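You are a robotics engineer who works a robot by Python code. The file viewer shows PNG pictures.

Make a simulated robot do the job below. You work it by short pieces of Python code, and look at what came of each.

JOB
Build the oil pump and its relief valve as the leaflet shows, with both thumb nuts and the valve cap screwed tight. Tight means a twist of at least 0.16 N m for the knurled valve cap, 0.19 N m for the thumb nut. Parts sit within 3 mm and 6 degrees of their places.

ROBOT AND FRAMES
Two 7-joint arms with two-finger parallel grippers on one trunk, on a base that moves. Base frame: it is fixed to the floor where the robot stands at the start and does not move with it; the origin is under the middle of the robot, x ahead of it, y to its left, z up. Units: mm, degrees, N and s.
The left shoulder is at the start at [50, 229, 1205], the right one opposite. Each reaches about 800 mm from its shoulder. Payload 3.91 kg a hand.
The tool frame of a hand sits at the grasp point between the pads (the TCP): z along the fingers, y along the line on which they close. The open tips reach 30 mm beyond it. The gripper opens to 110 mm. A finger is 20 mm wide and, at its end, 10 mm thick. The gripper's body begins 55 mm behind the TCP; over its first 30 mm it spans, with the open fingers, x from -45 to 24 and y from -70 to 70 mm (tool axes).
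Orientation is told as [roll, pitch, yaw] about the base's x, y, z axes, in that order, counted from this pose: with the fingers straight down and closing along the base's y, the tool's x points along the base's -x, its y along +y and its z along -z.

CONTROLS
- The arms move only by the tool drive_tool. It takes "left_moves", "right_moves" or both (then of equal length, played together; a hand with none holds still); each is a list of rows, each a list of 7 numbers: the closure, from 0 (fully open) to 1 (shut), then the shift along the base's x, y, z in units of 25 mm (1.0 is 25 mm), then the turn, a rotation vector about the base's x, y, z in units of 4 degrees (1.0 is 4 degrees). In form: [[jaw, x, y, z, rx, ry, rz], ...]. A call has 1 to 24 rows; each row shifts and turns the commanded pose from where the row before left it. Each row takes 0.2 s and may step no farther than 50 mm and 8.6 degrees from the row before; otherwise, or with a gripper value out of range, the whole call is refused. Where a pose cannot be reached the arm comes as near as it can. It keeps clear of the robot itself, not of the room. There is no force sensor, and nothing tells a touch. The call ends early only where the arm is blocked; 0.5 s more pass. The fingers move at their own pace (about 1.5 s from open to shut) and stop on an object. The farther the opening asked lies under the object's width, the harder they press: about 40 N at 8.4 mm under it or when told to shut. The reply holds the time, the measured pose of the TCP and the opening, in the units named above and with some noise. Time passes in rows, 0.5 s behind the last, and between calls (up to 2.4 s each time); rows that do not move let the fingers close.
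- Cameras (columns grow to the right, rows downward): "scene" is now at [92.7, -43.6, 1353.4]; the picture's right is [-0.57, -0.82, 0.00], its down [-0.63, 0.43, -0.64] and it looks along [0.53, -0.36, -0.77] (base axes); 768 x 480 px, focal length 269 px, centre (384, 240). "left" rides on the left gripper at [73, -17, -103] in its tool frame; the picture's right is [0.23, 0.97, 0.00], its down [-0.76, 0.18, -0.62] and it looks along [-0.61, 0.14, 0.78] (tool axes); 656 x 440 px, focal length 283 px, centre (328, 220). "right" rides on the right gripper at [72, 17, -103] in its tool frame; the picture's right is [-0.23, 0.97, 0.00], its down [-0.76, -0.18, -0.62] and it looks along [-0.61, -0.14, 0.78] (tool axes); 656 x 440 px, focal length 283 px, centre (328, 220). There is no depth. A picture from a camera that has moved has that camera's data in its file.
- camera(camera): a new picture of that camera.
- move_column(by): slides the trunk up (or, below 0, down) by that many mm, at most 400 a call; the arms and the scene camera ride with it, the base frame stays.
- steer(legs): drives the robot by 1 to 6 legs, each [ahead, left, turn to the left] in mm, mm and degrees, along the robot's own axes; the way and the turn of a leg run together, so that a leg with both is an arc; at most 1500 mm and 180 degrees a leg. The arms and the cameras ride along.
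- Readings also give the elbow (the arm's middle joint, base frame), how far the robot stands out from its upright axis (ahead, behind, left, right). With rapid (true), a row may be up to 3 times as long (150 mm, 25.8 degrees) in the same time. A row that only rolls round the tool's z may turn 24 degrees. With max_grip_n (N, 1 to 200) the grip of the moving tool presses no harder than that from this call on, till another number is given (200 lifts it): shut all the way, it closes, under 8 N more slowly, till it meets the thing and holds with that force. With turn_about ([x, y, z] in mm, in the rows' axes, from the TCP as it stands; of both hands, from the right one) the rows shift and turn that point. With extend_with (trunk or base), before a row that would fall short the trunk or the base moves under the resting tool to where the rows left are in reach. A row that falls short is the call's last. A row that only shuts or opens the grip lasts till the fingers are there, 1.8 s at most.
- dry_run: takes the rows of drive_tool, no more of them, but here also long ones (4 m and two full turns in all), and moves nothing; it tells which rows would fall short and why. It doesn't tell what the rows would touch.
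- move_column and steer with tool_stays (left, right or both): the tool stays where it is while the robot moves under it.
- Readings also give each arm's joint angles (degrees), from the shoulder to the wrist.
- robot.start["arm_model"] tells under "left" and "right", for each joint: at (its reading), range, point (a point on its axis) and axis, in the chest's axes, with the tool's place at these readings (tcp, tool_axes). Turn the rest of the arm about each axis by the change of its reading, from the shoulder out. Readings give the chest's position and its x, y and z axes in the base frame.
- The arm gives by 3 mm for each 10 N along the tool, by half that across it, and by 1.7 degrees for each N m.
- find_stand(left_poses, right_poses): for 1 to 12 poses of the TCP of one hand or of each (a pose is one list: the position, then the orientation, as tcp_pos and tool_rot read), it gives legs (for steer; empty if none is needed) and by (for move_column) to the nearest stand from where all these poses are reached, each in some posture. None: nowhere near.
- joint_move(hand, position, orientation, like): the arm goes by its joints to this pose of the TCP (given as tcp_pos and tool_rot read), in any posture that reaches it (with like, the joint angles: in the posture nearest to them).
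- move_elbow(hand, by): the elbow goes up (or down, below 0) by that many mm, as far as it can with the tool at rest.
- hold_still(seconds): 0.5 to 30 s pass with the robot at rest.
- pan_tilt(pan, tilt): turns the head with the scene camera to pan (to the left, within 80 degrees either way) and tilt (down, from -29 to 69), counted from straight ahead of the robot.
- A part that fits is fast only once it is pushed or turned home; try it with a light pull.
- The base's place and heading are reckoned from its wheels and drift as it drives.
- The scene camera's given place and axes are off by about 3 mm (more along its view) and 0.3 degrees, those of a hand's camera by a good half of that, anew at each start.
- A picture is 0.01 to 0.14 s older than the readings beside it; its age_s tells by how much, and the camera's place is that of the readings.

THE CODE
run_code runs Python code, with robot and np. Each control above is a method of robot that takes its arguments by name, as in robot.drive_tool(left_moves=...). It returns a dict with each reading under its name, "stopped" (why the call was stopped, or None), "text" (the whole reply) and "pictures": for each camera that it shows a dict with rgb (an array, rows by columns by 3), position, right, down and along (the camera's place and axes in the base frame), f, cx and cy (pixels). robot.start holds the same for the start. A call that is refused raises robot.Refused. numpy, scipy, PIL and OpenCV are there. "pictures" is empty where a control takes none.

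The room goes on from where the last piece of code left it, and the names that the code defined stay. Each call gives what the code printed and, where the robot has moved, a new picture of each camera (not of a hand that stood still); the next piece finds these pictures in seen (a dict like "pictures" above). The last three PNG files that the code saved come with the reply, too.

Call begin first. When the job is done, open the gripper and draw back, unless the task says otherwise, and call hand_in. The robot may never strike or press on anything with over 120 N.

Request:
begin()

```text
The code runs in /workdir/runs/start0.
time: 0.0
left_tcp_pos: [411.6, -66.2, 1171.6]
left_tool_rot: [0.1, 0.0, 0.0]
left_finger_gap: 109.7
left_joint angles: [118.4, 2.3, -96.3, 80.4, -61.2, 90.1, -103.4]
left_elbow: [326.3, 223.0, 1348.6]
right_tcp_pos: [305.8, -370.4, 1153.3]
right_tool_rot: [0.0, 0.0, 0.0]
right_finger_gap: 109.8
right_joint angles: [-8.4, 96.5, 34.0, 123.7, -69.8, 107.2, -140.8]
right_elbow: [73.3, -536.0, 1246.5]
trunk travel left (down, up): [-425.0, 78.0]
robot x, y, heading: [-1.7, 0.0, 0.2]
stands out: [456.0, 295.0, 295.0, 601.0]
chest position: [-0.2, 0.8, 1205.4]
chest axes: [[1.0, 0.0, 0.0], [0.0, 1.0, 0.0], [0.0, 0.0, 1.0]]
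head pan, tilt: [-34.5, 50.0]
at 0 s; pictures: scene, right, left
```

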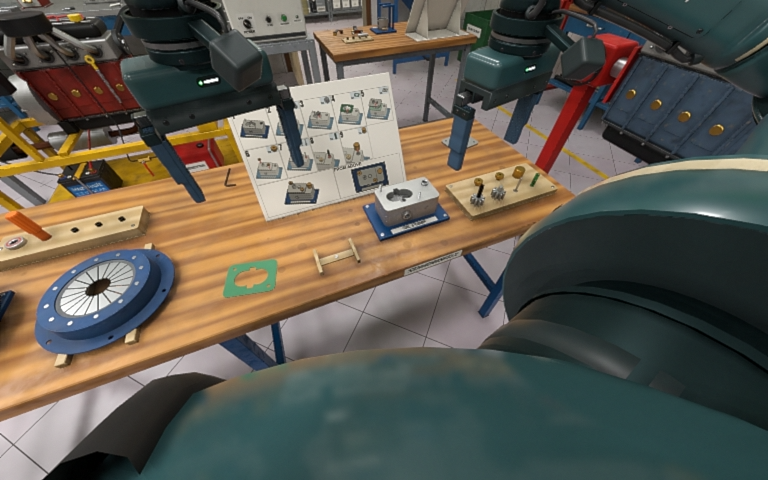

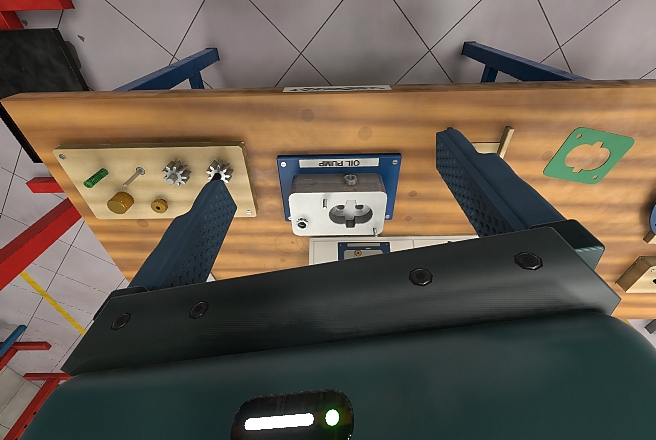

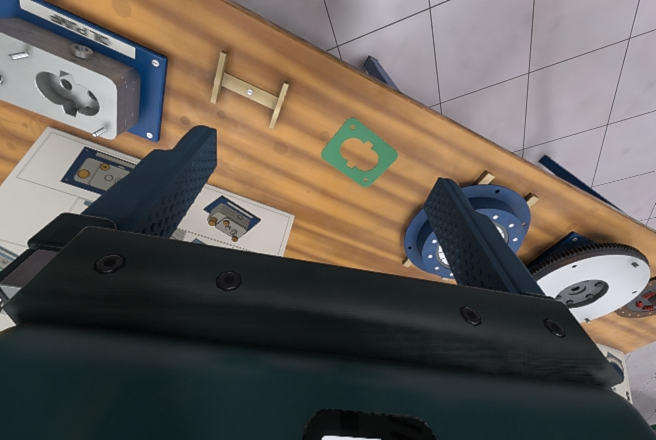

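```python
import json
from PIL import Image
s=robot.start
print(s.keys())
for k,v in s.items():
    if k not in('pictures','text'): print(k,v)
for c,p in s['pictures'].items():
    print(c,{k:v for k,v in p.items() if k!='rgb'})
im=Image.fromarray(s['pictures']['scene']['rgb'])
im.crop((210,60,570,310)).resize((1440,1000),Image.LANCZOS).save('a.png')
```

```text
dict_keys(['stopped', 'text', 'time', 'left_tcp_pos', 'left_tool_rot', 'left_finger_gap', 'left_joint angles', 'left_elbow', 'right_tcp_pos', 'right_tool_rot', 'right_finger_gap', 'right_joint angles', 'right_elbow', 'trunk travel left (down, up)', 'robot x, y, heading', 'stands out', 'chest position', 'chest axes', 'head pan, tilt', 'pictures', 'arm_model'])
stopped None
time 0.0
left_tcp_pos [411.6, -66.2, 1171.6]
left_tool_rot [0.1, 0.0, 0.0]
left_finger_gap 109.7
left_joint angles [118.4, 2.3, -96.3, 80.4, -61.2, 90.1, -103.4]
left_elbow [326.3, 223.0, 1348.6]
right_tcp_pos [305.8, -370.4, 1153.3]
right_tool_rot [0.0, 0.0, 0.0]
right_finger_gap 109.8
right_joint angles [-8.4, 96.5, 34.0, 123.7, -69.8, 107.2, -140.8]
right_elbow [73.3, -536.0, 1246.5]
trunk travel left (down, up) [-425.0, 78.0]
robot x, y, heading [-1.7, 0.0, 0.2]
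stands out [456.0, 295.0, 295.0, 601.0]
chest position [-0.2, 0.8, 1205.4]
chest axes [[1.0, 0.0, 0.0], [0.0, 1.0, 0.0], [0.0, 0.0, 1.0]]
head pan, tilt [-34.5, 50.0]
arm_model {'left': {'at': [118.39, 2.33, -96.33, 80.38, -61.23, 90.13, -103.42], 'range': [[-66.0, 170.0], [-23.0, 147.0], [-147.0, 147.0], [2.0, 144.0], [-164.0, 164.0], [-115.0, 115.0], [-172.0, 172.0]], 'point': [[50.0, 164.6, 0.0], [50.0, 229.0, 0.0], [131.7, 232.8, 44.2], [324.3, 221.7, 145.7], [363.7, 132.5, 155.6], [411.4, -65.8, 156.2], [411.4, -65.9, 101.2]], 'axis': [[0.0, -1.0, 0.0], [-0.4755, 0.0, 0.8797], [-0.879, -0.0406, -0.4751], [0.4686, 0.1102, -0.8765], [-0.2337, 0.9723, -0.0027], [0.9723, 0.2337, 0.0002], [-0.0003, 0.0004, 1.0]], 'slides': [False, False, False, False, False, False, False], 'tcp': [411.5, -65.9, -33.8], 'tool_axes': [[-1.0, -0.0016, -0.0003], [-0.0016, 1.0, -0.0004], [0.0003, -0.0004, -1.0]]}, 'right': {'at': [-8.43, 96.52, 33.98, 123.7, -69.83, 107.16, -140.81], 'range': [[-66.0, 170.0], [-23.0, 147.0], [-147.0, 147.0], [2.0, 144.0], [-164.0, 164.0], [-115.0, 115.0], [-172.0, 172.0]], 'point': [[50.0, -164.6, 0.0], [50.0, -229.0, 0.0], [51.5, -321.4, 10.5], [73.2, -535.7, 43.4], [154.6, -493.6, 78.2], [305.8, -370.3, 138.1], [305.7, -370.4, 83.1]], 'axis': [[0.0, -1.0, 0.0], [-0.9892, 0.0, 0.1466], [0.0167, -0.9935, 0.1124], [-0.4321, 0.0942, 0.8969], [0.7409, 0.604, 0.2935], [-0.6316, 0.7753, -0.0012], [-0.0004, -0.0019, -1.0]], 'slides': [False, False, False, False, False, False, False], 'tcp': [305.7, -370.7, -51.9], 'tool_axes': [[-1.0, 0.0004, 0.0004], [0.0004, 1.0, -0.0019], [-0.0004, -0.0019, -1.0]]}}
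scene {'position': array([  92.7,  -43.6, 1353.4]), 'right': array([-0.5668, -0.8239,  0.    ]), 'down': array([-0.6313,  0.4343, -0.6425]), 'along': array([ 0.5293, -0.3642, -0.7663]), 'f': 268.7, 'cx': 384.0, 'cy': 240.0, 'age_s': 0.109}
right {'position': array([ 234.3, -354.3, 1257.7]), 'right': array([ 0.227 ,  0.9739, -0.0016]), 'down': array([ 0.7615, -0.1765,  0.6236]), 'along': array([ 0.6071, -0.1427, -0.7817]), 'f': 283.4, 'cx': 328.0, 'cy': 220.0, 'age_s': 0.095}
left {'position': array([ 338.9,  -81.5, 1275.5]), 'right': array([-2.286e-01,  9.735e-01, -1.000e-04]), 'down': array([0.7617, 0.1789, 0.6226]), 'along': array([ 0.6062,  0.1422, -0.7824]), 'f': 283.4, 'cx': 328.0, 'cy': 220.0, 'age_s': 0.107}
at 0 s; pictures: a.png
```

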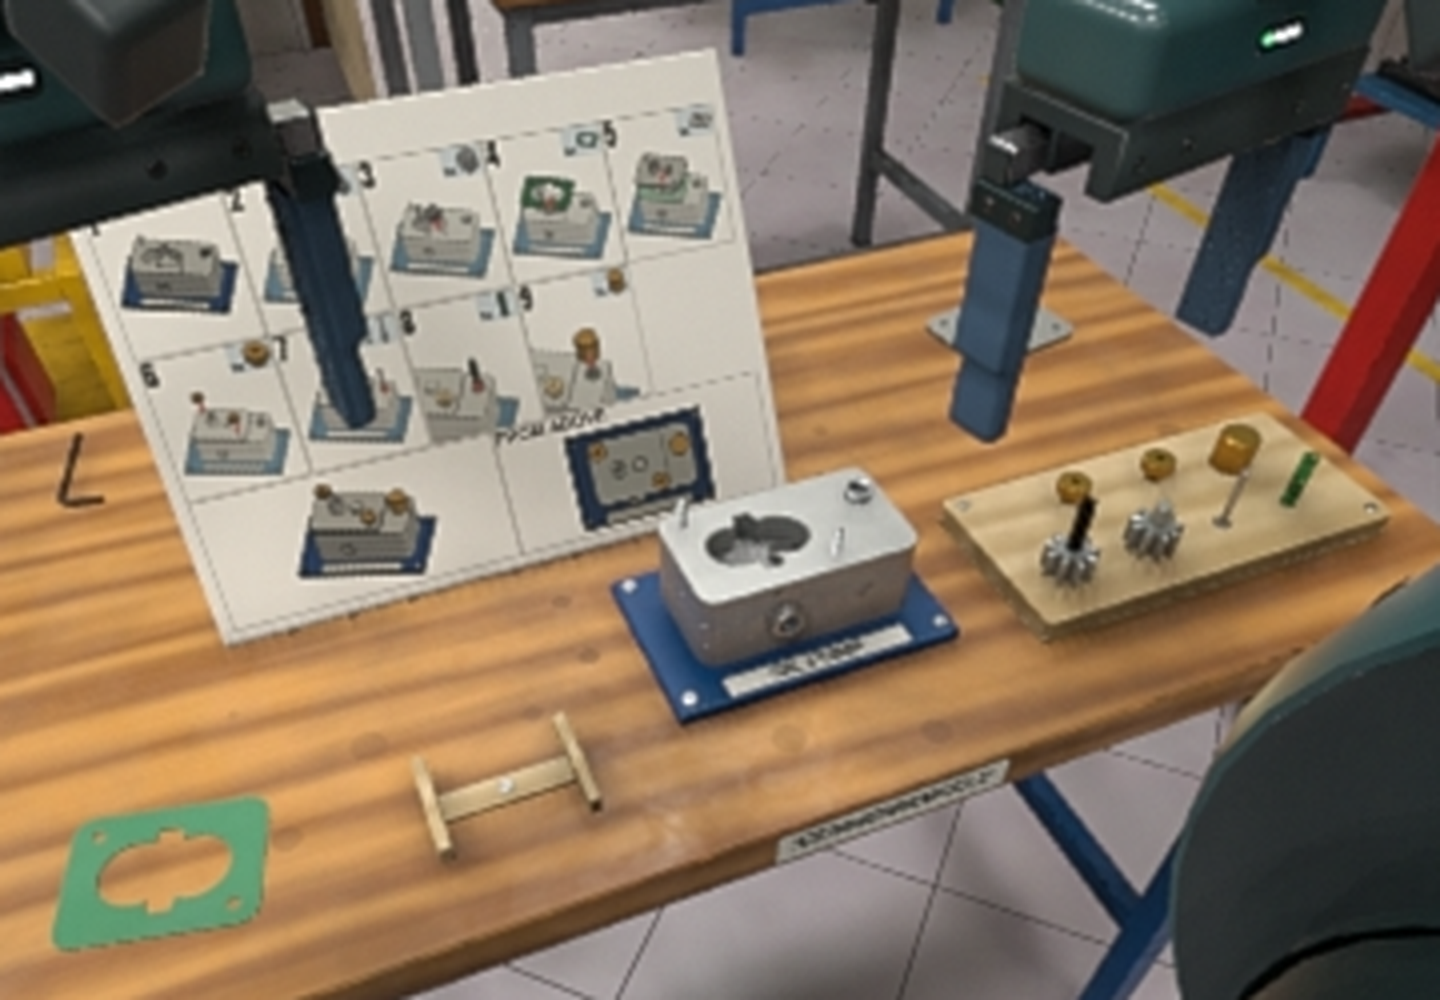

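```python
import numpy as np, cv2
from scipy.spatial.transform import Rotation as Rot
from PIL import Image, ImageDraw
np.set_printoptions(precision=2,suppress=True,linewidth=160)
R0=np.diag([-1.,1,-1])
def rpy2R(r): return Rot.from_euler('xyz',r,degrees=True).as_matrix()@R0
def R2rpy(R): return Rot.from_matrix(R@R0.T).as_euler('xyz',degrees=True)
def ray(p,u,v):
    d=np.array(p['along'])+np.array(p['right'])*(u-p['cx'])/p['f']+np.array(p['down'])*(v-p['cy'])/p['f']
    return np.array(p['position'],float),d/np.linalg.norm(d)
def onz(p,u,v,z):
    o,d=ray(p,u,v); return o+d*(z-o[2])/d[2]
def proj(p,X):
    X=np.array(X,float)-p['position']; z=X@p['along']
    return np.stack([p['cx']+p['f']*(X@p['right'])/z,p['cy']+p['f']*(X@p['down'])/z],-1)
def tri(obs):
    A=np.zeros((3,3));b=np.zeros(3)
    for p,u,v in obs:
        o,d=ray(p,u,v);M=np.eye(3)-np.outer(d,d);A+=M;b+=M@o
    X=np.linalg.solve(A,b)
    return X,[np.round(proj(p,X)-[u,v],1).tolist() for p,u,v in obs]
def crop(p,box,sc,name,grid=True,rot=False,pts=None):
    im=Image.fromarray(p['rgb']).crop(box); w,h=im.size
    im=im.resize((int(w*sc),int(h*sc)),Image.BICUBIC)
    d=ImageDraw.Draw(im)
    if grid:
        st=10 if sc>=5 else 20
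        for u in range((box[0]//st+1)*st,box[2],st):
            x=(u-box[0]+.5)*sc; d.line([(x,0),(x,8)],fill=(255,0,0)); d.text((x+2,8),str(u),fill=(255,255,0))
        for v in range((box[1]//st+1)*st,box[3],st):
            y=(v-box[1]+.5)*sc; d.line([(0,y),(8,y)],fill=(255,0,0)); d.text((10,y-4),str(v),fill=(255,255,0))
    if pts is not None:
        for q in pts:
            u,v=proj(p,q); x=(u-box[0]+.5)*sc;y=(v-box[1]+.5)*sc
            d.ellipse([x-1.5,y-1.5,x+1.5,y+1.5],fill=(255,0,0))
    if rot: im=im.rotate(180)
    im.save(name)
P=robot.start['pictures']
S,Rr,L=P['scene'],P['right'],P['left']
# blue plate screws
print(tri([(S,382,234.5),(Rr,396,162),(L,155,63)]))
print(tri([(S,445,215),(Rr,283,164)]))
print(tri([(S,367,206),(L,149,135)]))
print('valve',tri([(S,424.5,182),(Rr,302,224)]))
print('H screw',tri([(S,336.5,256),(L,249,92)]))
print('gasket hole',tri([(S,268,286),(Rr,581,135),(L,353,126)]))
crop(Rr,(40,120,420,280),4,'a.png')
```

```text
(array([ 465.84, -295.15,  838.78]), [[0.3, -0.1], [0.3, -0.8], [0.0, 1.2]])
(array([ 429.65, -476.72,  836.17]), [[-0.2, -0.1], [-0.2, -0.3]])
(array([ 570.45, -315.17,  845.9 ]), [[-0.1, 0.1], [-0.3, 0.0]])
valve (array([ 509.62, -462.29,  901.88]), [[0.1, 0.1], [0.1, 0.2]])
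H screw (array([ 473.75, -168.01,  835.46]), [[0.1, -0.1], [0.2, 0.1]])
gasket hole (array([493.33,  -4.61, 824.01]), [[0.6, 0.4], [1.0, -0.7], [-0.5, 1.3]])
at 0 s; pictures: a.png
```

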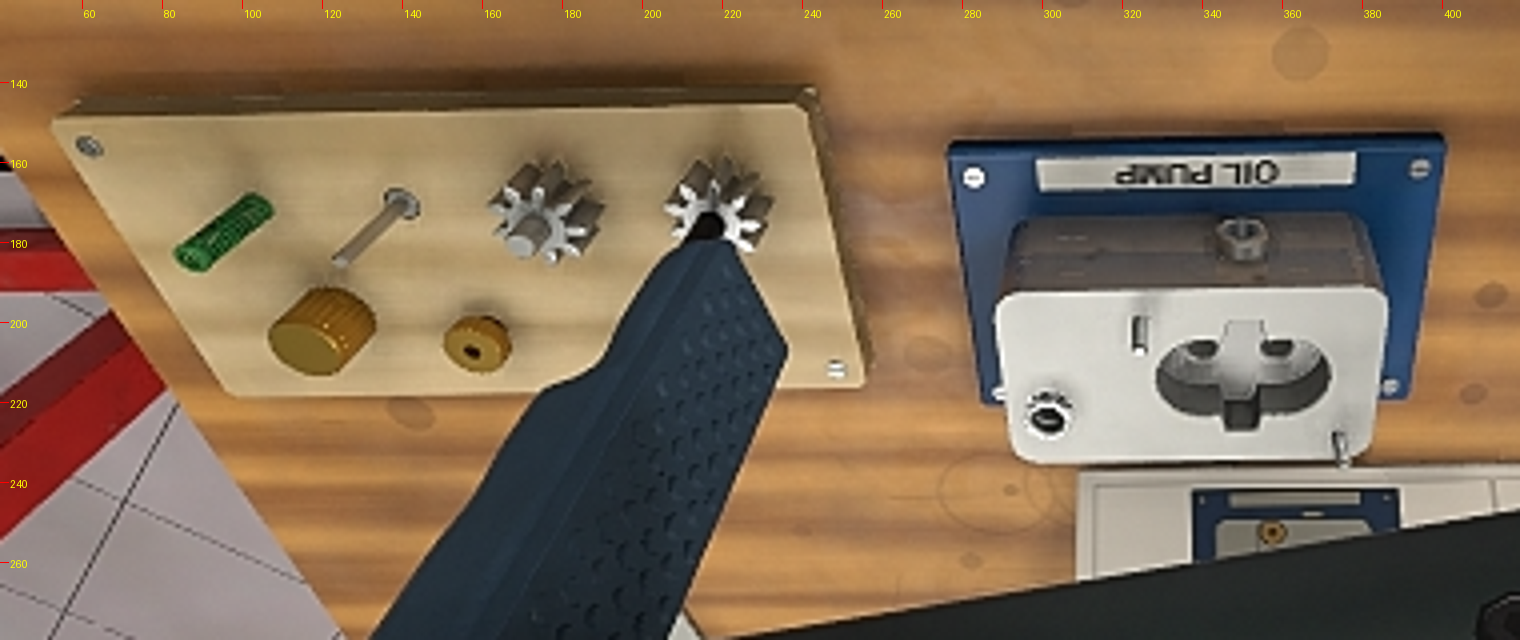

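```python
print('leaflet bottom',onz(S,266.5,221,825),onz(S,406,182,825))
print('cover',onz(S,460,143,825))
print('tray',onz(Rr,53,150,840),onz(Rr,240,146,840),onz(Rr,255,215,840),onz(Rr,97,217,840))
print(tri([(S,266.5,221),(L,294,213)]))
print(tri([(S,406,182),(L,49,127),(Rr,309,237)]))
st={'last':robot.start}
cmd={h:[np.array(robot.start[h+'_tcp_pos'],float),rpy2R(robot.start[h+'_tool_rot'])] for h in('left','right')}
jaw={'left':0.,'right':0.}
def upd(r):
    st['last']=r; return r
def meas(h,r=None):
    r=r or st['last']; return np.array(r[h+'_tcp_pos'],float),rpy2R(r[h+'_tool_rot'])
def sync(h): cmd[h]=list(meas(h))
def show(h):
    r=st['last']; print(h,'t',r['time'],'pos',r[h+'_tcp_pos'],'rot',r[h+'_tool_rot'],'gap',r[h+'_finger_gap'],'| cmd',cmd[h][0],R2rpy(cmd[h][1]),'| stop',r['stopped'])
def mkrows(h,pos,R,j,step,astep,n=None):
    p0,Rc=cmd[h]
    dp=pos-p0; rv=Rot.from_matrix(R@Rc.T).as_rotvec(degrees=True)
    if n is None: n=max(1,int(np.ceil(max(np.linalg.norm(dp)/step,np.linalg.norm(rv)/astep)-1e-6)))
    return [[j,*(dp/n/25),*(rv/n/4)] for i in range(n)]
def go(h,pos=None,rot=None,j=None,step=30,astep=7,d=None,v=True,hold=0,**kw):
    pos=cmd[h][0].copy() if pos is None else np.array(pos,float)
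    if d is not None: pos=pos+np.array(d,float)
    R=cmd[h][1] if rot is None else (np.array(rot) if np.ndim(rot)==2 else rpy2R(rot))
    if j is not None: jaw[h]=float(j)
    rows=mkrows(h,pos,R,jaw[h],step,astep)+[[jaw[h],0,0,0,0,0,0]]*hold
    for i in range(0,len(rows),24):
        r=upd(robot.drive_tool(**{h+'_moves':[[float(x) for x in q] for q in rows[i:i+24]]},**kw))
        if r['stopped']:
            print('STOPPED',r['stopped']); sync(h); show(h); return r
    cmd[h]=[pos,R]
    if v: show(h)
    return r
def gap2j(g): return float(np.clip(1-g/110,0,1))
def cam(c):
    r=robot.camera(camera=c); return r['pictures'][c]
print(robot.dry_run(left_moves=mkrows('left',np.array([450,-150,1150.]),rpy2R([0,-30,0]),0,40,8))['text'])
```

```text
leaflet bottom [695.08 -68.98 825.  ] [ 613.98 -485.95  825.  ]
cover [ 682.93 -789.21  825.  ]
tray [ 323.16 -821.17  840.  ] [ 383.75 -530.85  840.  ] [ 516.46 -560.15  840.  ] [ 454.04 -850.37  840.  ]
(array([669.51, -69.07, 847.01]), [[0.5, -0.1], [0.6, 0.3]])
(array([ 603.37, -479.17,  830.09]), [[0.5, 1.2], [-1.4, 0.9], [0.7, 0.9]])
every row is in reach
at 0 s; pictures: scene
```

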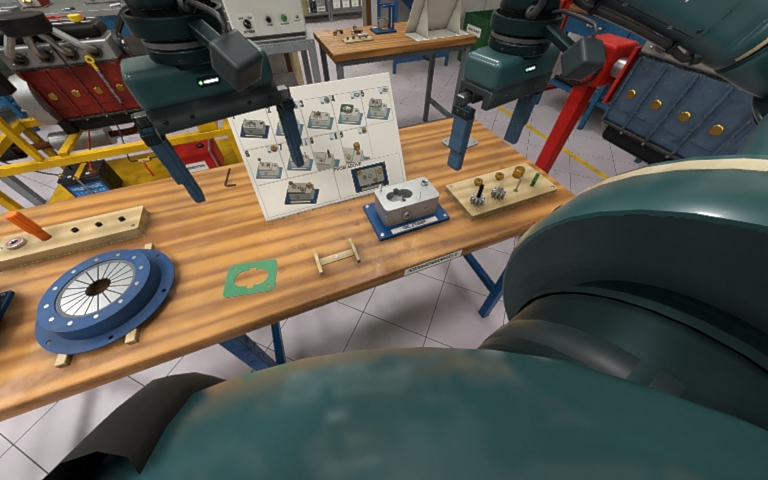

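```python
go('left',[380,120,1180],[0,0,0])
print(robot.dry_run(right_moves=mkrows('right',np.array([440,-270,1090.]),rpy2R([0,-45,0]),0,40,8))['text'])
go('right',[440,-270,1090],[0,-45,0])
p=cam('right'); print({k:v for k,v in p.items() if k!='rgb'})
crop(p,(0,0,656,300),2.4,'a.png',grid=False,rot=True)
```

```text
left t 1.9 pos [380.8, 120.4, 1179.9] rot [0.0, -0.1, -0.1] gap 109.7 | cmd [ 380.  120. 1180.] [0. 0. 0.] | stop None
every row is in reach
right t 3.8 pos [440.6, -270.7, 1089.8] rot [-0.6, -44.8, 0.1] gap 109.8 | cmd [ 440. -270. 1090.] [  0. -45.   0.] | stop None
{'position': array([ 317.3, -252.1, 1112.2]), 'right': array([0.17, 0.97, 0.15]), 'down': array([ 0.1 , -0.17,  0.98]), 'along': array([ 0.98, -0.15, -0.13]), 'f': 283.4, 'cx': 328.0, 'cy': 220.0, 'age_s': 0.101}
at 4 s; pictures: scene, right, left, a.png
```

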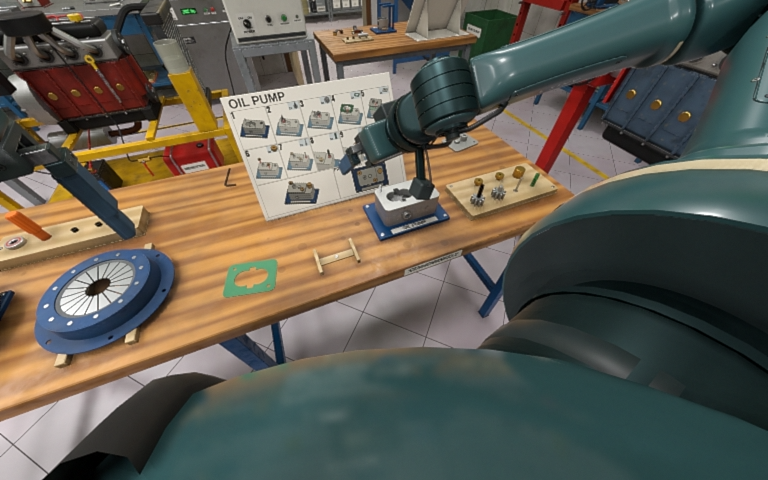

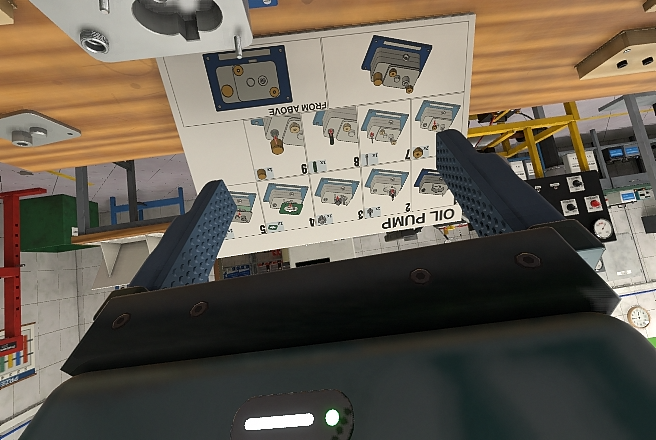

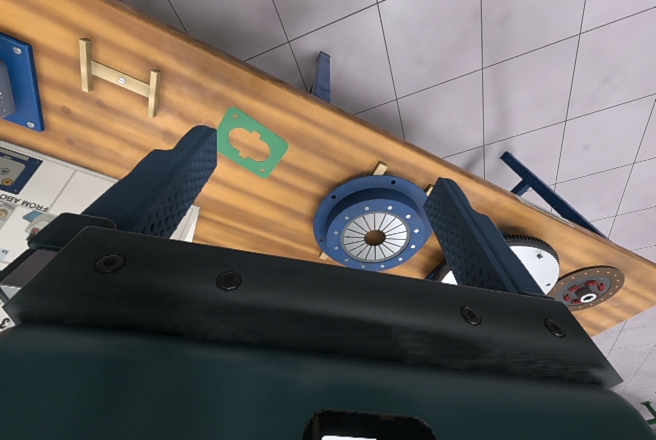

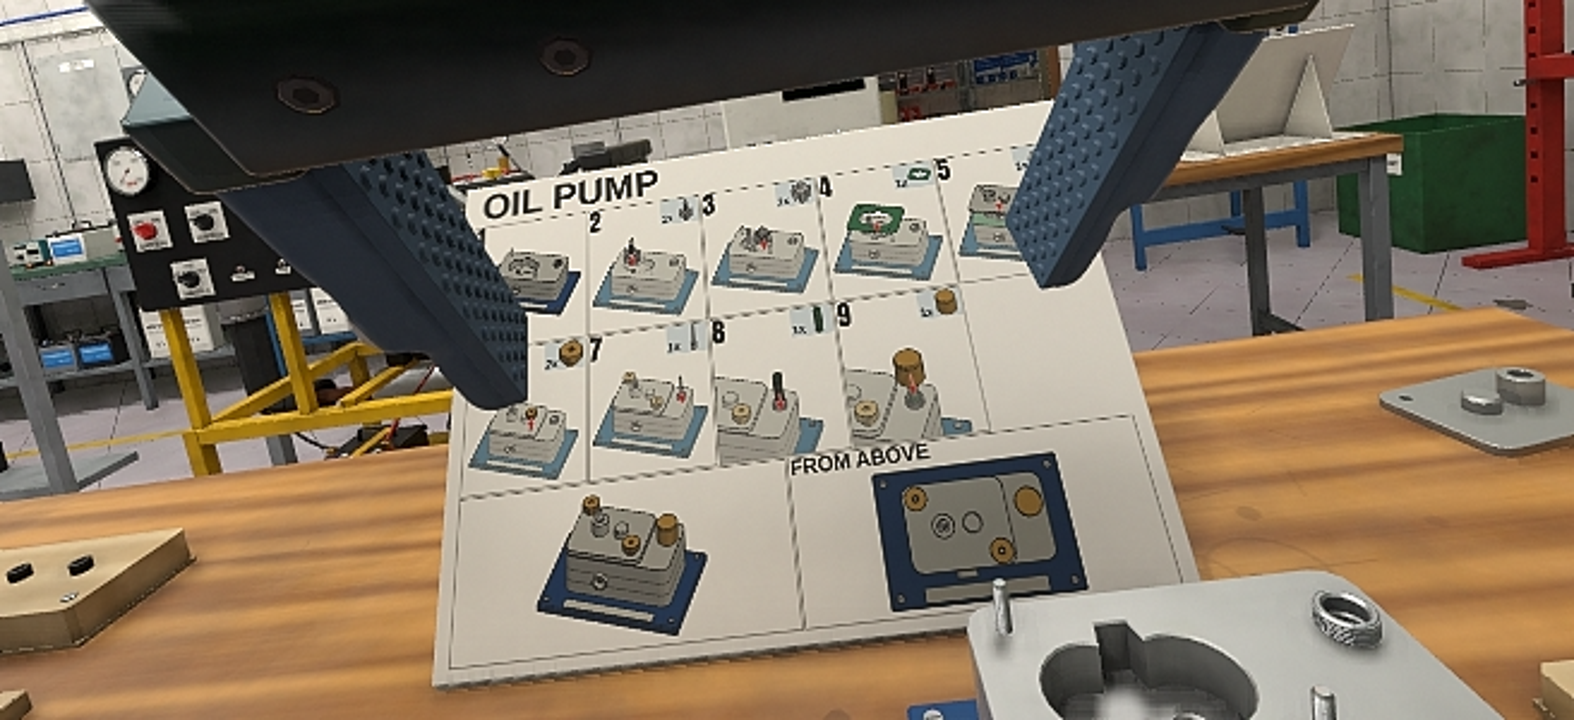

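```python
print(tri([(S,221,97),(p,462,219)]))
print(tri([(S,266.5,221),(p,476,14)]))
print(tri([(S,388.5,72),(p,216,258)]))
print('cover',tri([(seen['scene'],465,139),(p,23,137)]))
```

```text
(array([ 840.62, -100.29, 1087.47]), [[-0.4, 1.8], [-1.3, 2.0]])
(array([692.69, -68.85, 826.8 ]), [[0.0, 0.1], [-0.0, 0.2]])
(array([ 765.44, -520.98, 1085.17]), [[-0.1, 0.1], [-0.2, 0.1]])
cover (array([ 718.25, -852.94,  806.77]), [[-0.7, -0.7], [-2.7, -1.4]])
at 4 s; pictures: none, as the robot has not moved
```

```python
BL=np.array([692.7,-68.9,826.8]);TL=np.array([840.6,-100.3,1087.5]);TR=np.array([765.4,-521,1085.2])
eu=TR-TL; ev=TL-BL; nL=np.cross(eu,ev); nL/=np.linalg.norm(nL); 
if nL[2]<0:nL=-nL
print(nL)
camoff={'right':np.array([72,17,-103.]),'left':np.array([73,-17,-103.])}
def rect(p,u0,u1,v0,v1,sc,name):
    W=int((u1-u0)*428*sc);H=int((v1-v0)*301*sc)
    U,V=np.meshgrid(np.linspace(u0,u1,W),np.linspace(v1,v0,H))
    X=BL+U[...,None]*eu+V[...,None]*ev
    q=proj(p,X).astype(np.float32)
    Image.fromarray(cv2.remap(p['rgb'],q[...,0],q[...,1],cv2.INTER_CUBIC)).save(name)
def viewleaf(u,v,D=210):
    R=rpy2R([0,-40,-5]); c=BL+u*eu+v*ev+nL*D
    go('right',c-R@camoff['right'],R)
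    return cam('right')
p1=viewleaf(0.3,0.66); rect(p1,0,0.62,0.3,0.95,5.5,'a.png')
p2=viewleaf(0.7,0.66); rect(p2,0.38,1,0.3,0.95,5.5,'b.png')
```

```text
[-0.85  0.15  0.5 ]
right t 6.0 pos [656.3, -222.3, 1075.5] rot [-0.1, -40.8, -4.0] gap 109.8 | cmd [ 708.22 -211.93 1070.86] [  0. -40.  -5.] | stop None
right t 7.7 pos [627.3, -391.1, 1073.9] rot [0.0, -41.0, -3.9] gap 109.8 | cmd [ 678.14 -380.21 1069.94] [  0. -40.  -5.] | stop None
at 8 s; pictures: scene, right, a.png, b.png
```

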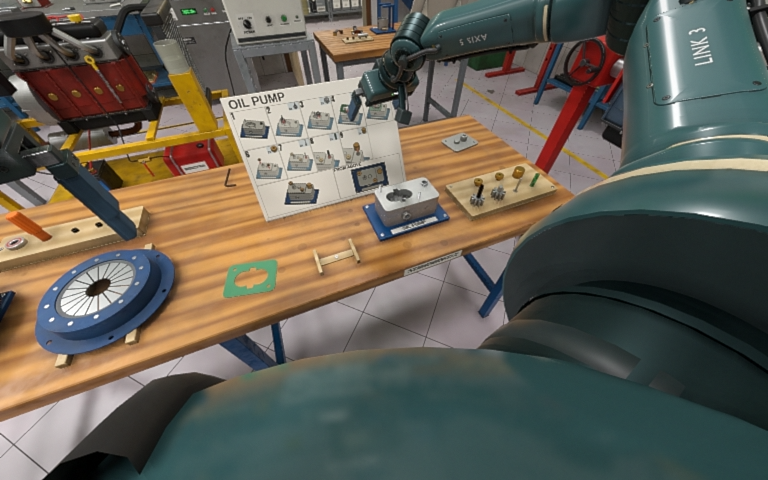

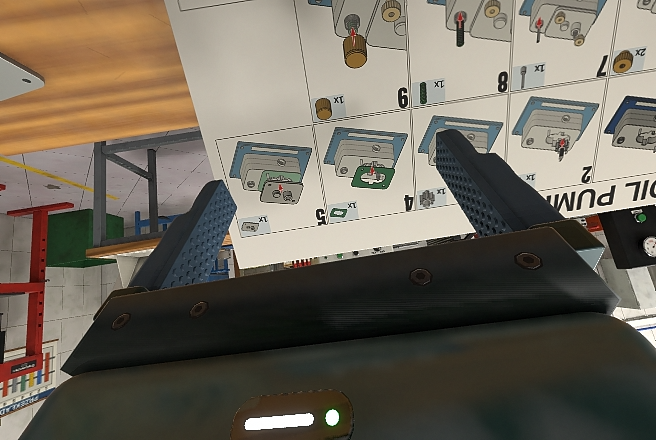

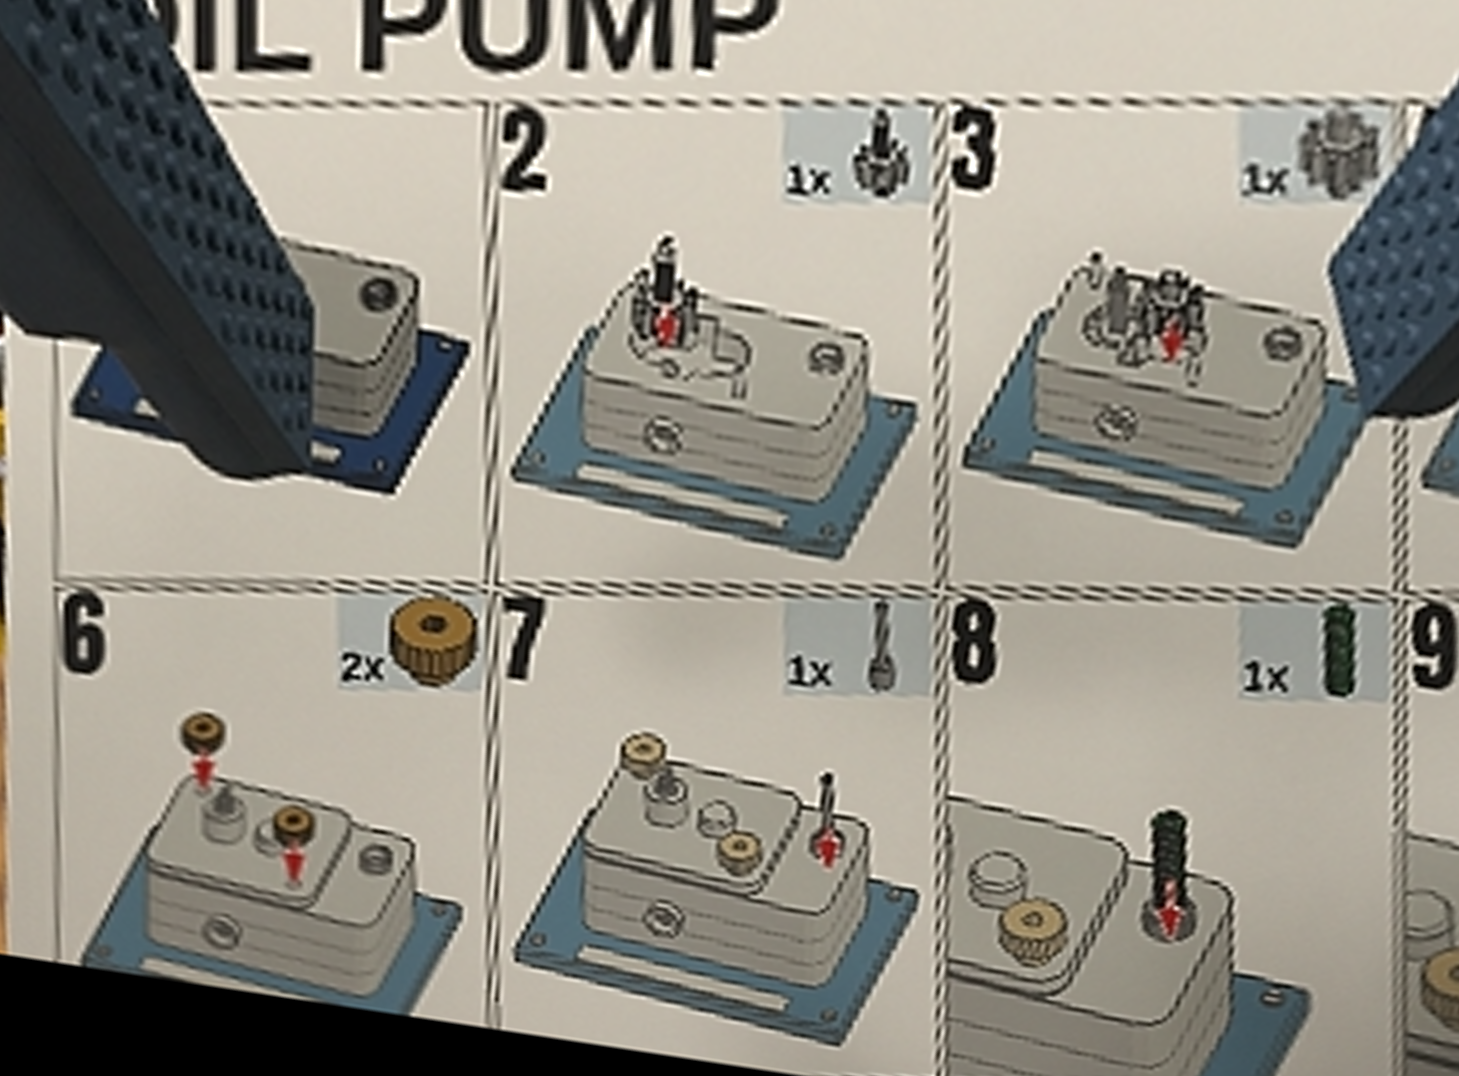

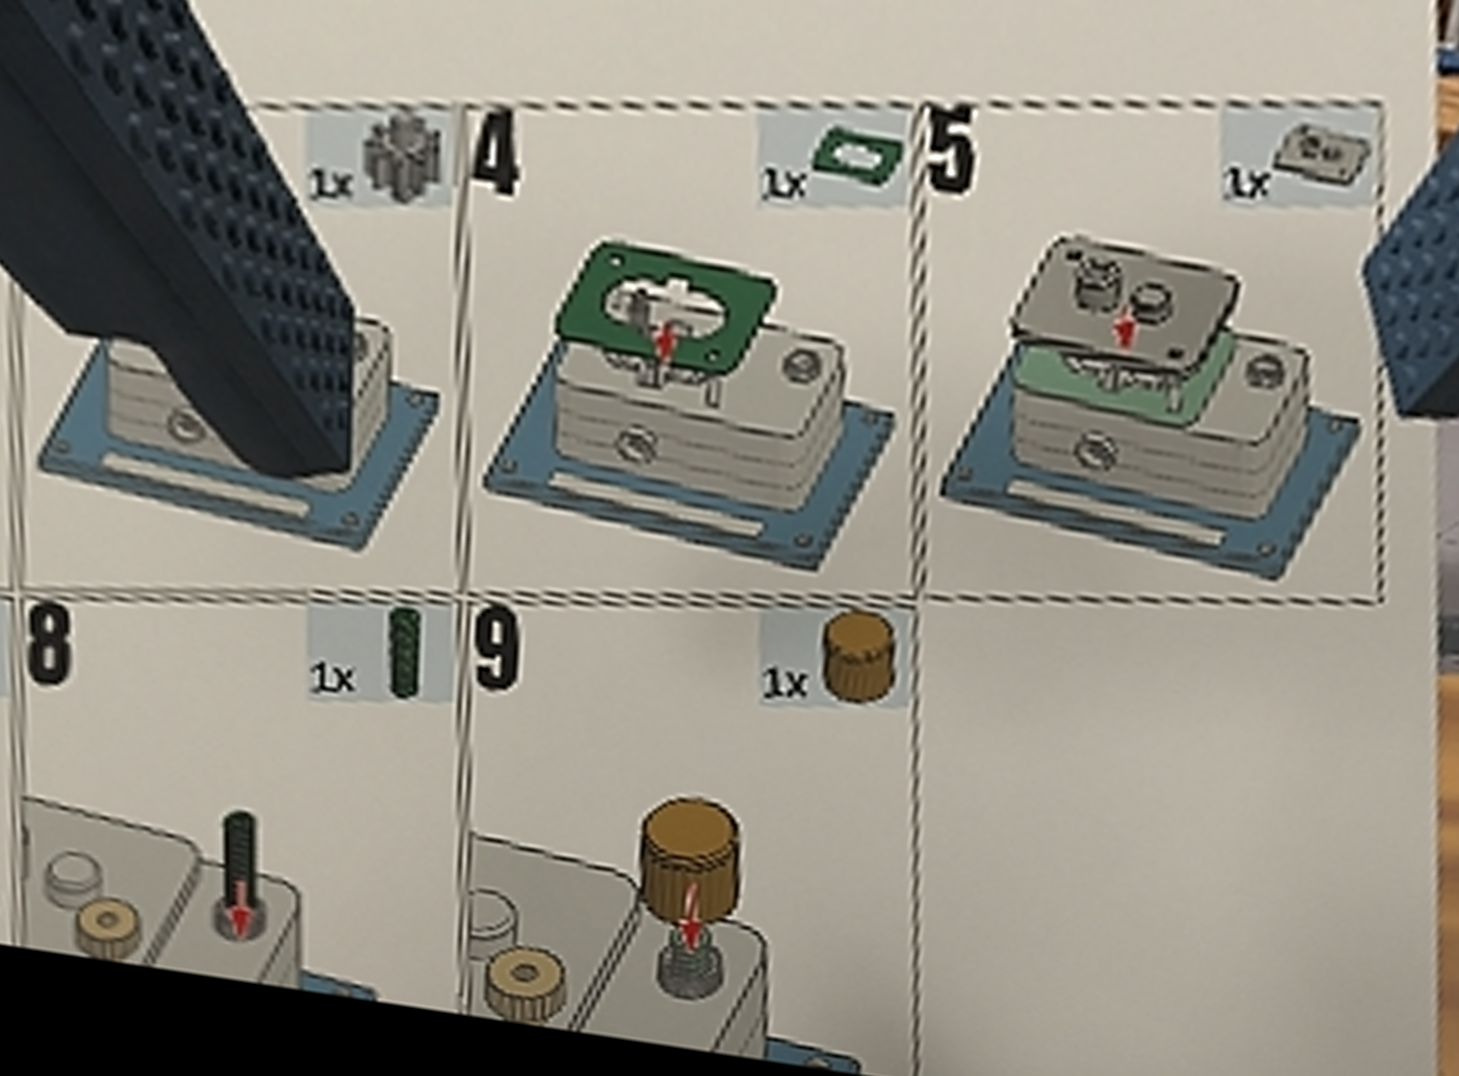

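```python
print(st['last']['text']); print(st['last'].keys())
```

```text
time: 7.7
left_tcp_pos: [381.0, 120.3, 1178.4]
left_tool_rot: [0.1, 0.0, 0.0]
left_finger_gap: 109.7
left_joint angles: [121.9, 36.8, -96.5, 109.4, -61.8, 93.7, -107.9]
left_elbow: [272.2, 399.8, 1341.9]
right_tcp_pos: [627.3, -391.1, 1073.9]
right_tool_rot: [0.0, -41.0, -3.9]
right_finger_gap: 109.8
right_joint angles: [-56.6, 128.2, 41.0, 84.4, -93.5, 36.6, -139.5]
right_elbow: [228.4, -468.8, 1305.2]
right joints allow a turn about the tool's z of: [310.0, -30.0]
trunk travel left (down, up): [-425.0, 78.0]
robot x, y, heading: [-1.7, 0.0, 0.2]
stands out: [659.0, 295.0, 459.0, 535.0]
chest position: [-0.1, 0.1, 1205.0]
chest axes: [[1.0, 0.0, 0.0], [0.0, 1.0, 0.0], [0.0, 0.0, 1.0]]
head pan, tilt: [-34.5, 50.0]
dict_keys(['stopped', 'text', 'time', 'left_tcp_pos', 'left_tool_rot', 'left_finger_gap', 'left_joint angles', 'left_elbow', 'right_tcp_pos', 'right_tool_rot', 'right_finger_gap', 'right_joint angles', 'right_elbow', "right joints allow a turn about the tool's z of", 'trunk travel left (down, up)', 'robot x, y, heading', 'stands out', 'chest position', 'chest axes', 'head pan, tilt', 'pictures'])
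at 8 s; pictures: none, as the robot has not moved
```

```python
LOG=[]
def upd(r):
    st['last']=r; LOG.append(r['text']); return r
def extra(r):
    base=('time','left_','right_','trunk travel','robot x','stands out','chest','head pan')
    return [l for l in r['text'].split('\n') if not l.startswith(base)]
def go(h,pos=None,rot=None,j=None,step=30,astep=7,d=None,v=True,hold=0,**kw):
    pos=cmd[h][0].copy() if pos is None else np.array(pos,float)
    if d is not None: pos=pos+np.array(d,float)
    R=cmd[h][1] if rot is None else (np.array(rot) if np.ndim(rot)==2 else rpy2R(rot))
    if j is not None: jaw[h]=float(j)
    rows=mkrows(h,pos,R,jaw[h],step,astep)+[[jaw[h],0,0,0,0,0,0]]*hold
    for i in range(0,len(rows),24):
        r=upd(robot.drive_tool(**{h+'_moves':[[float(x) for x in q] for q in rows[i:i+24]]},**kw))
        if r['stopped']:
            print('STOPPED',r['stopped'],extra(r)); sync(h); show(h); raise RuntimeError('stopped')
    cmd[h]=[pos,R]
    mp,mR=meas(h)
    ea=np.degrees(Rot.from_matrix(mR@R.T).magnitude())
    if v: show(h)
    ex=[l for l in extra(r) if 'joints allow' not in l]
    if ex: print(ex)
    if np.linalg.norm(mp-pos)>12 or ea>8:
        print('DEVIATION',mp-pos,ea,r['text']); sync(h); raise RuntimeError('deviation')
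    return r
sync('right')
R=rpy2R([0,-30,-5]); c=BL+0.55*eu+0.15*ev+np.array([-.72,.13,.68])*250
print(c-R@camoff['right'])
go('right',c-R@camoff['right'],R)
p3=cam('right'); rect(p3,0.1,1,0,0.4,4,'a.png')
print(st['last']['text'])
```

```text
[ 605.46 -299.35  981.44]
right t 9.2 pos [604.2, -300.1, 980.1] rot [-0.3, -29.8, -5.4] gap 109.8 | cmd [ 605.46 -299.35  981.44] [ -0. -30.  -5.] | stop None
time: 9.2
left_tcp_pos: [381.1, 120.4, 1178.5]
left_tool_rot: [0.1, 0.0, 0.0]
left_finger_gap: 109.7
left_joint angles: [121.9, 36.8, -96.5, 109.4, -61.8, 93.7, -107.9]
left_elbow: [272.2, 399.8, 1341.9]
right_tcp_pos: [604.2, -300.1, 980.1]
right_tool_rot: [-0.3, -29.8, -5.4]
right_finger_gap: 109.8
right_joint angles: [-65.2, 141.0, 38.6, 87.5, -96.2, 37.7, -120.9]
right_elbow: [284.4, -415.2, 1295.3]
right joints allow a turn about the tool's z of: [290.0, -50.0]
trunk travel left (down, up): [-425.0, 78.0]
robot x, y, heading: [-1.7, 0.0, 0.2]
stands out: [634.0, 295.0, 459.0, 488.0]
chest position: [-0.1, 0.2, 1205.0]
chest axes: [[1.0, 0.0, 0.0], [0.0, 1.0, -0.0001], [0.0, 0.0001, 1.0]]
head pan, tilt: [-34.5, 50.0]
at 9 s; pictures: scene, right, a.png
```

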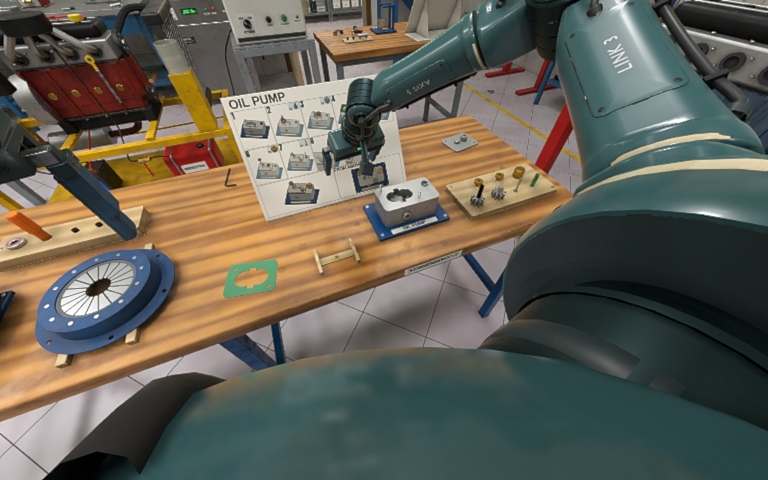

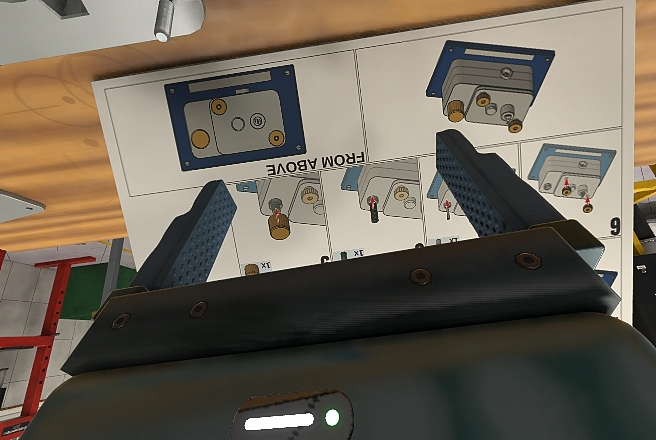

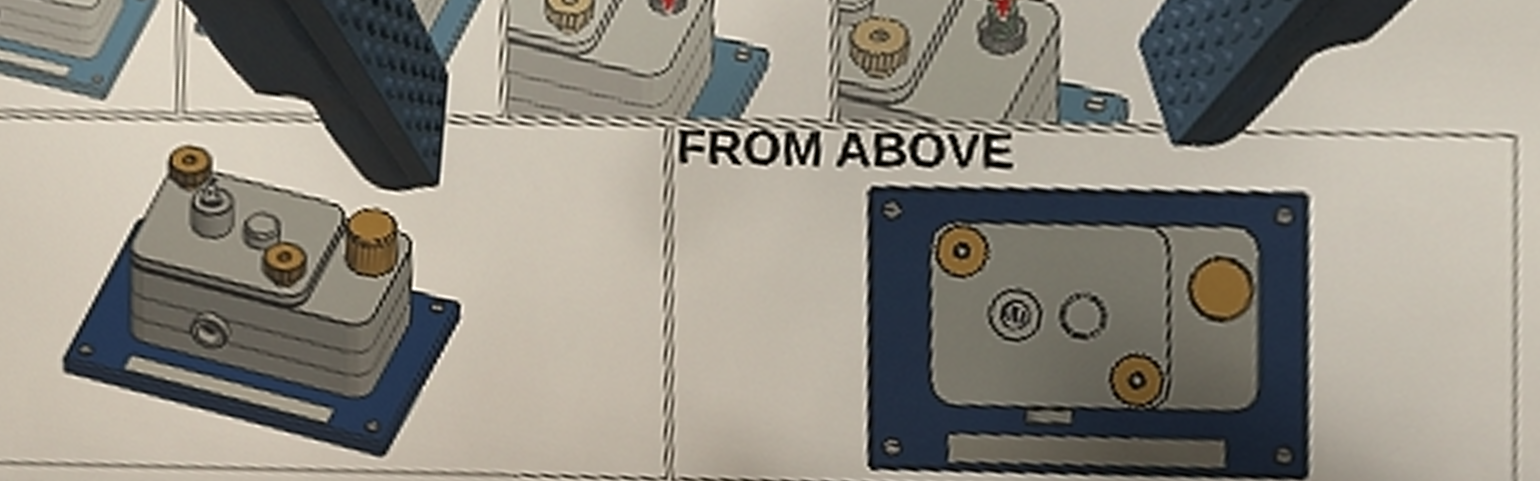

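```python
go('right',[480,-330,1080],[0,-15,-5])
go('right',[330,-400,1130],[0,0,-12])
print(st['last']['right_joint angles'])
r=upd(robot.pan_tilt(pan=-60,tilt=35)); s1=cam('scene'); Image.fromarray(s1['rgb']).resize((1536,960),Image.BICUBIC).save('a.png')
r=upd(robot.pan_tilt(pan=0,tilt=55)); s2=cam('scene'); Image.fromarray(s2['rgb']).resize((1536,960),Image.BICUBIC).save('b.png')
print('edge',onz(S,0,411,825),onz(S,300,303,825),onz(S,500,234,825),onz(S,575,198,825),onz(S,468,116,825))
```

```text
right t 10.8 pos [478.7, -329.1, 1079.4] rot [-0.1, -15.2, -5.1] gap 109.8 | cmd [ 480. -330. 1080.] [ -0. -15.  -5.] | stop None
right t 12.6 pos [328.3, -400.2, 1127.7] rot [-0.1, 0.0, -12.2] gap 109.8 | cmd [ 330. -400. 1130.] [  0.   0. -12.] | stop None
[-10.2, 94.2, 30.1, 118.7, -76.5, 105.2, -135.8]
edge [514.26 446.33 825.  ] [414.53 -46.37 825.  ] [ 302.6  -556.28  825.  ] [ 271.31 -851.22  825.  ] [ 816.4  -968.34  825.  ]
at 16 s; pictures: scene, right, a.png, b.png
```

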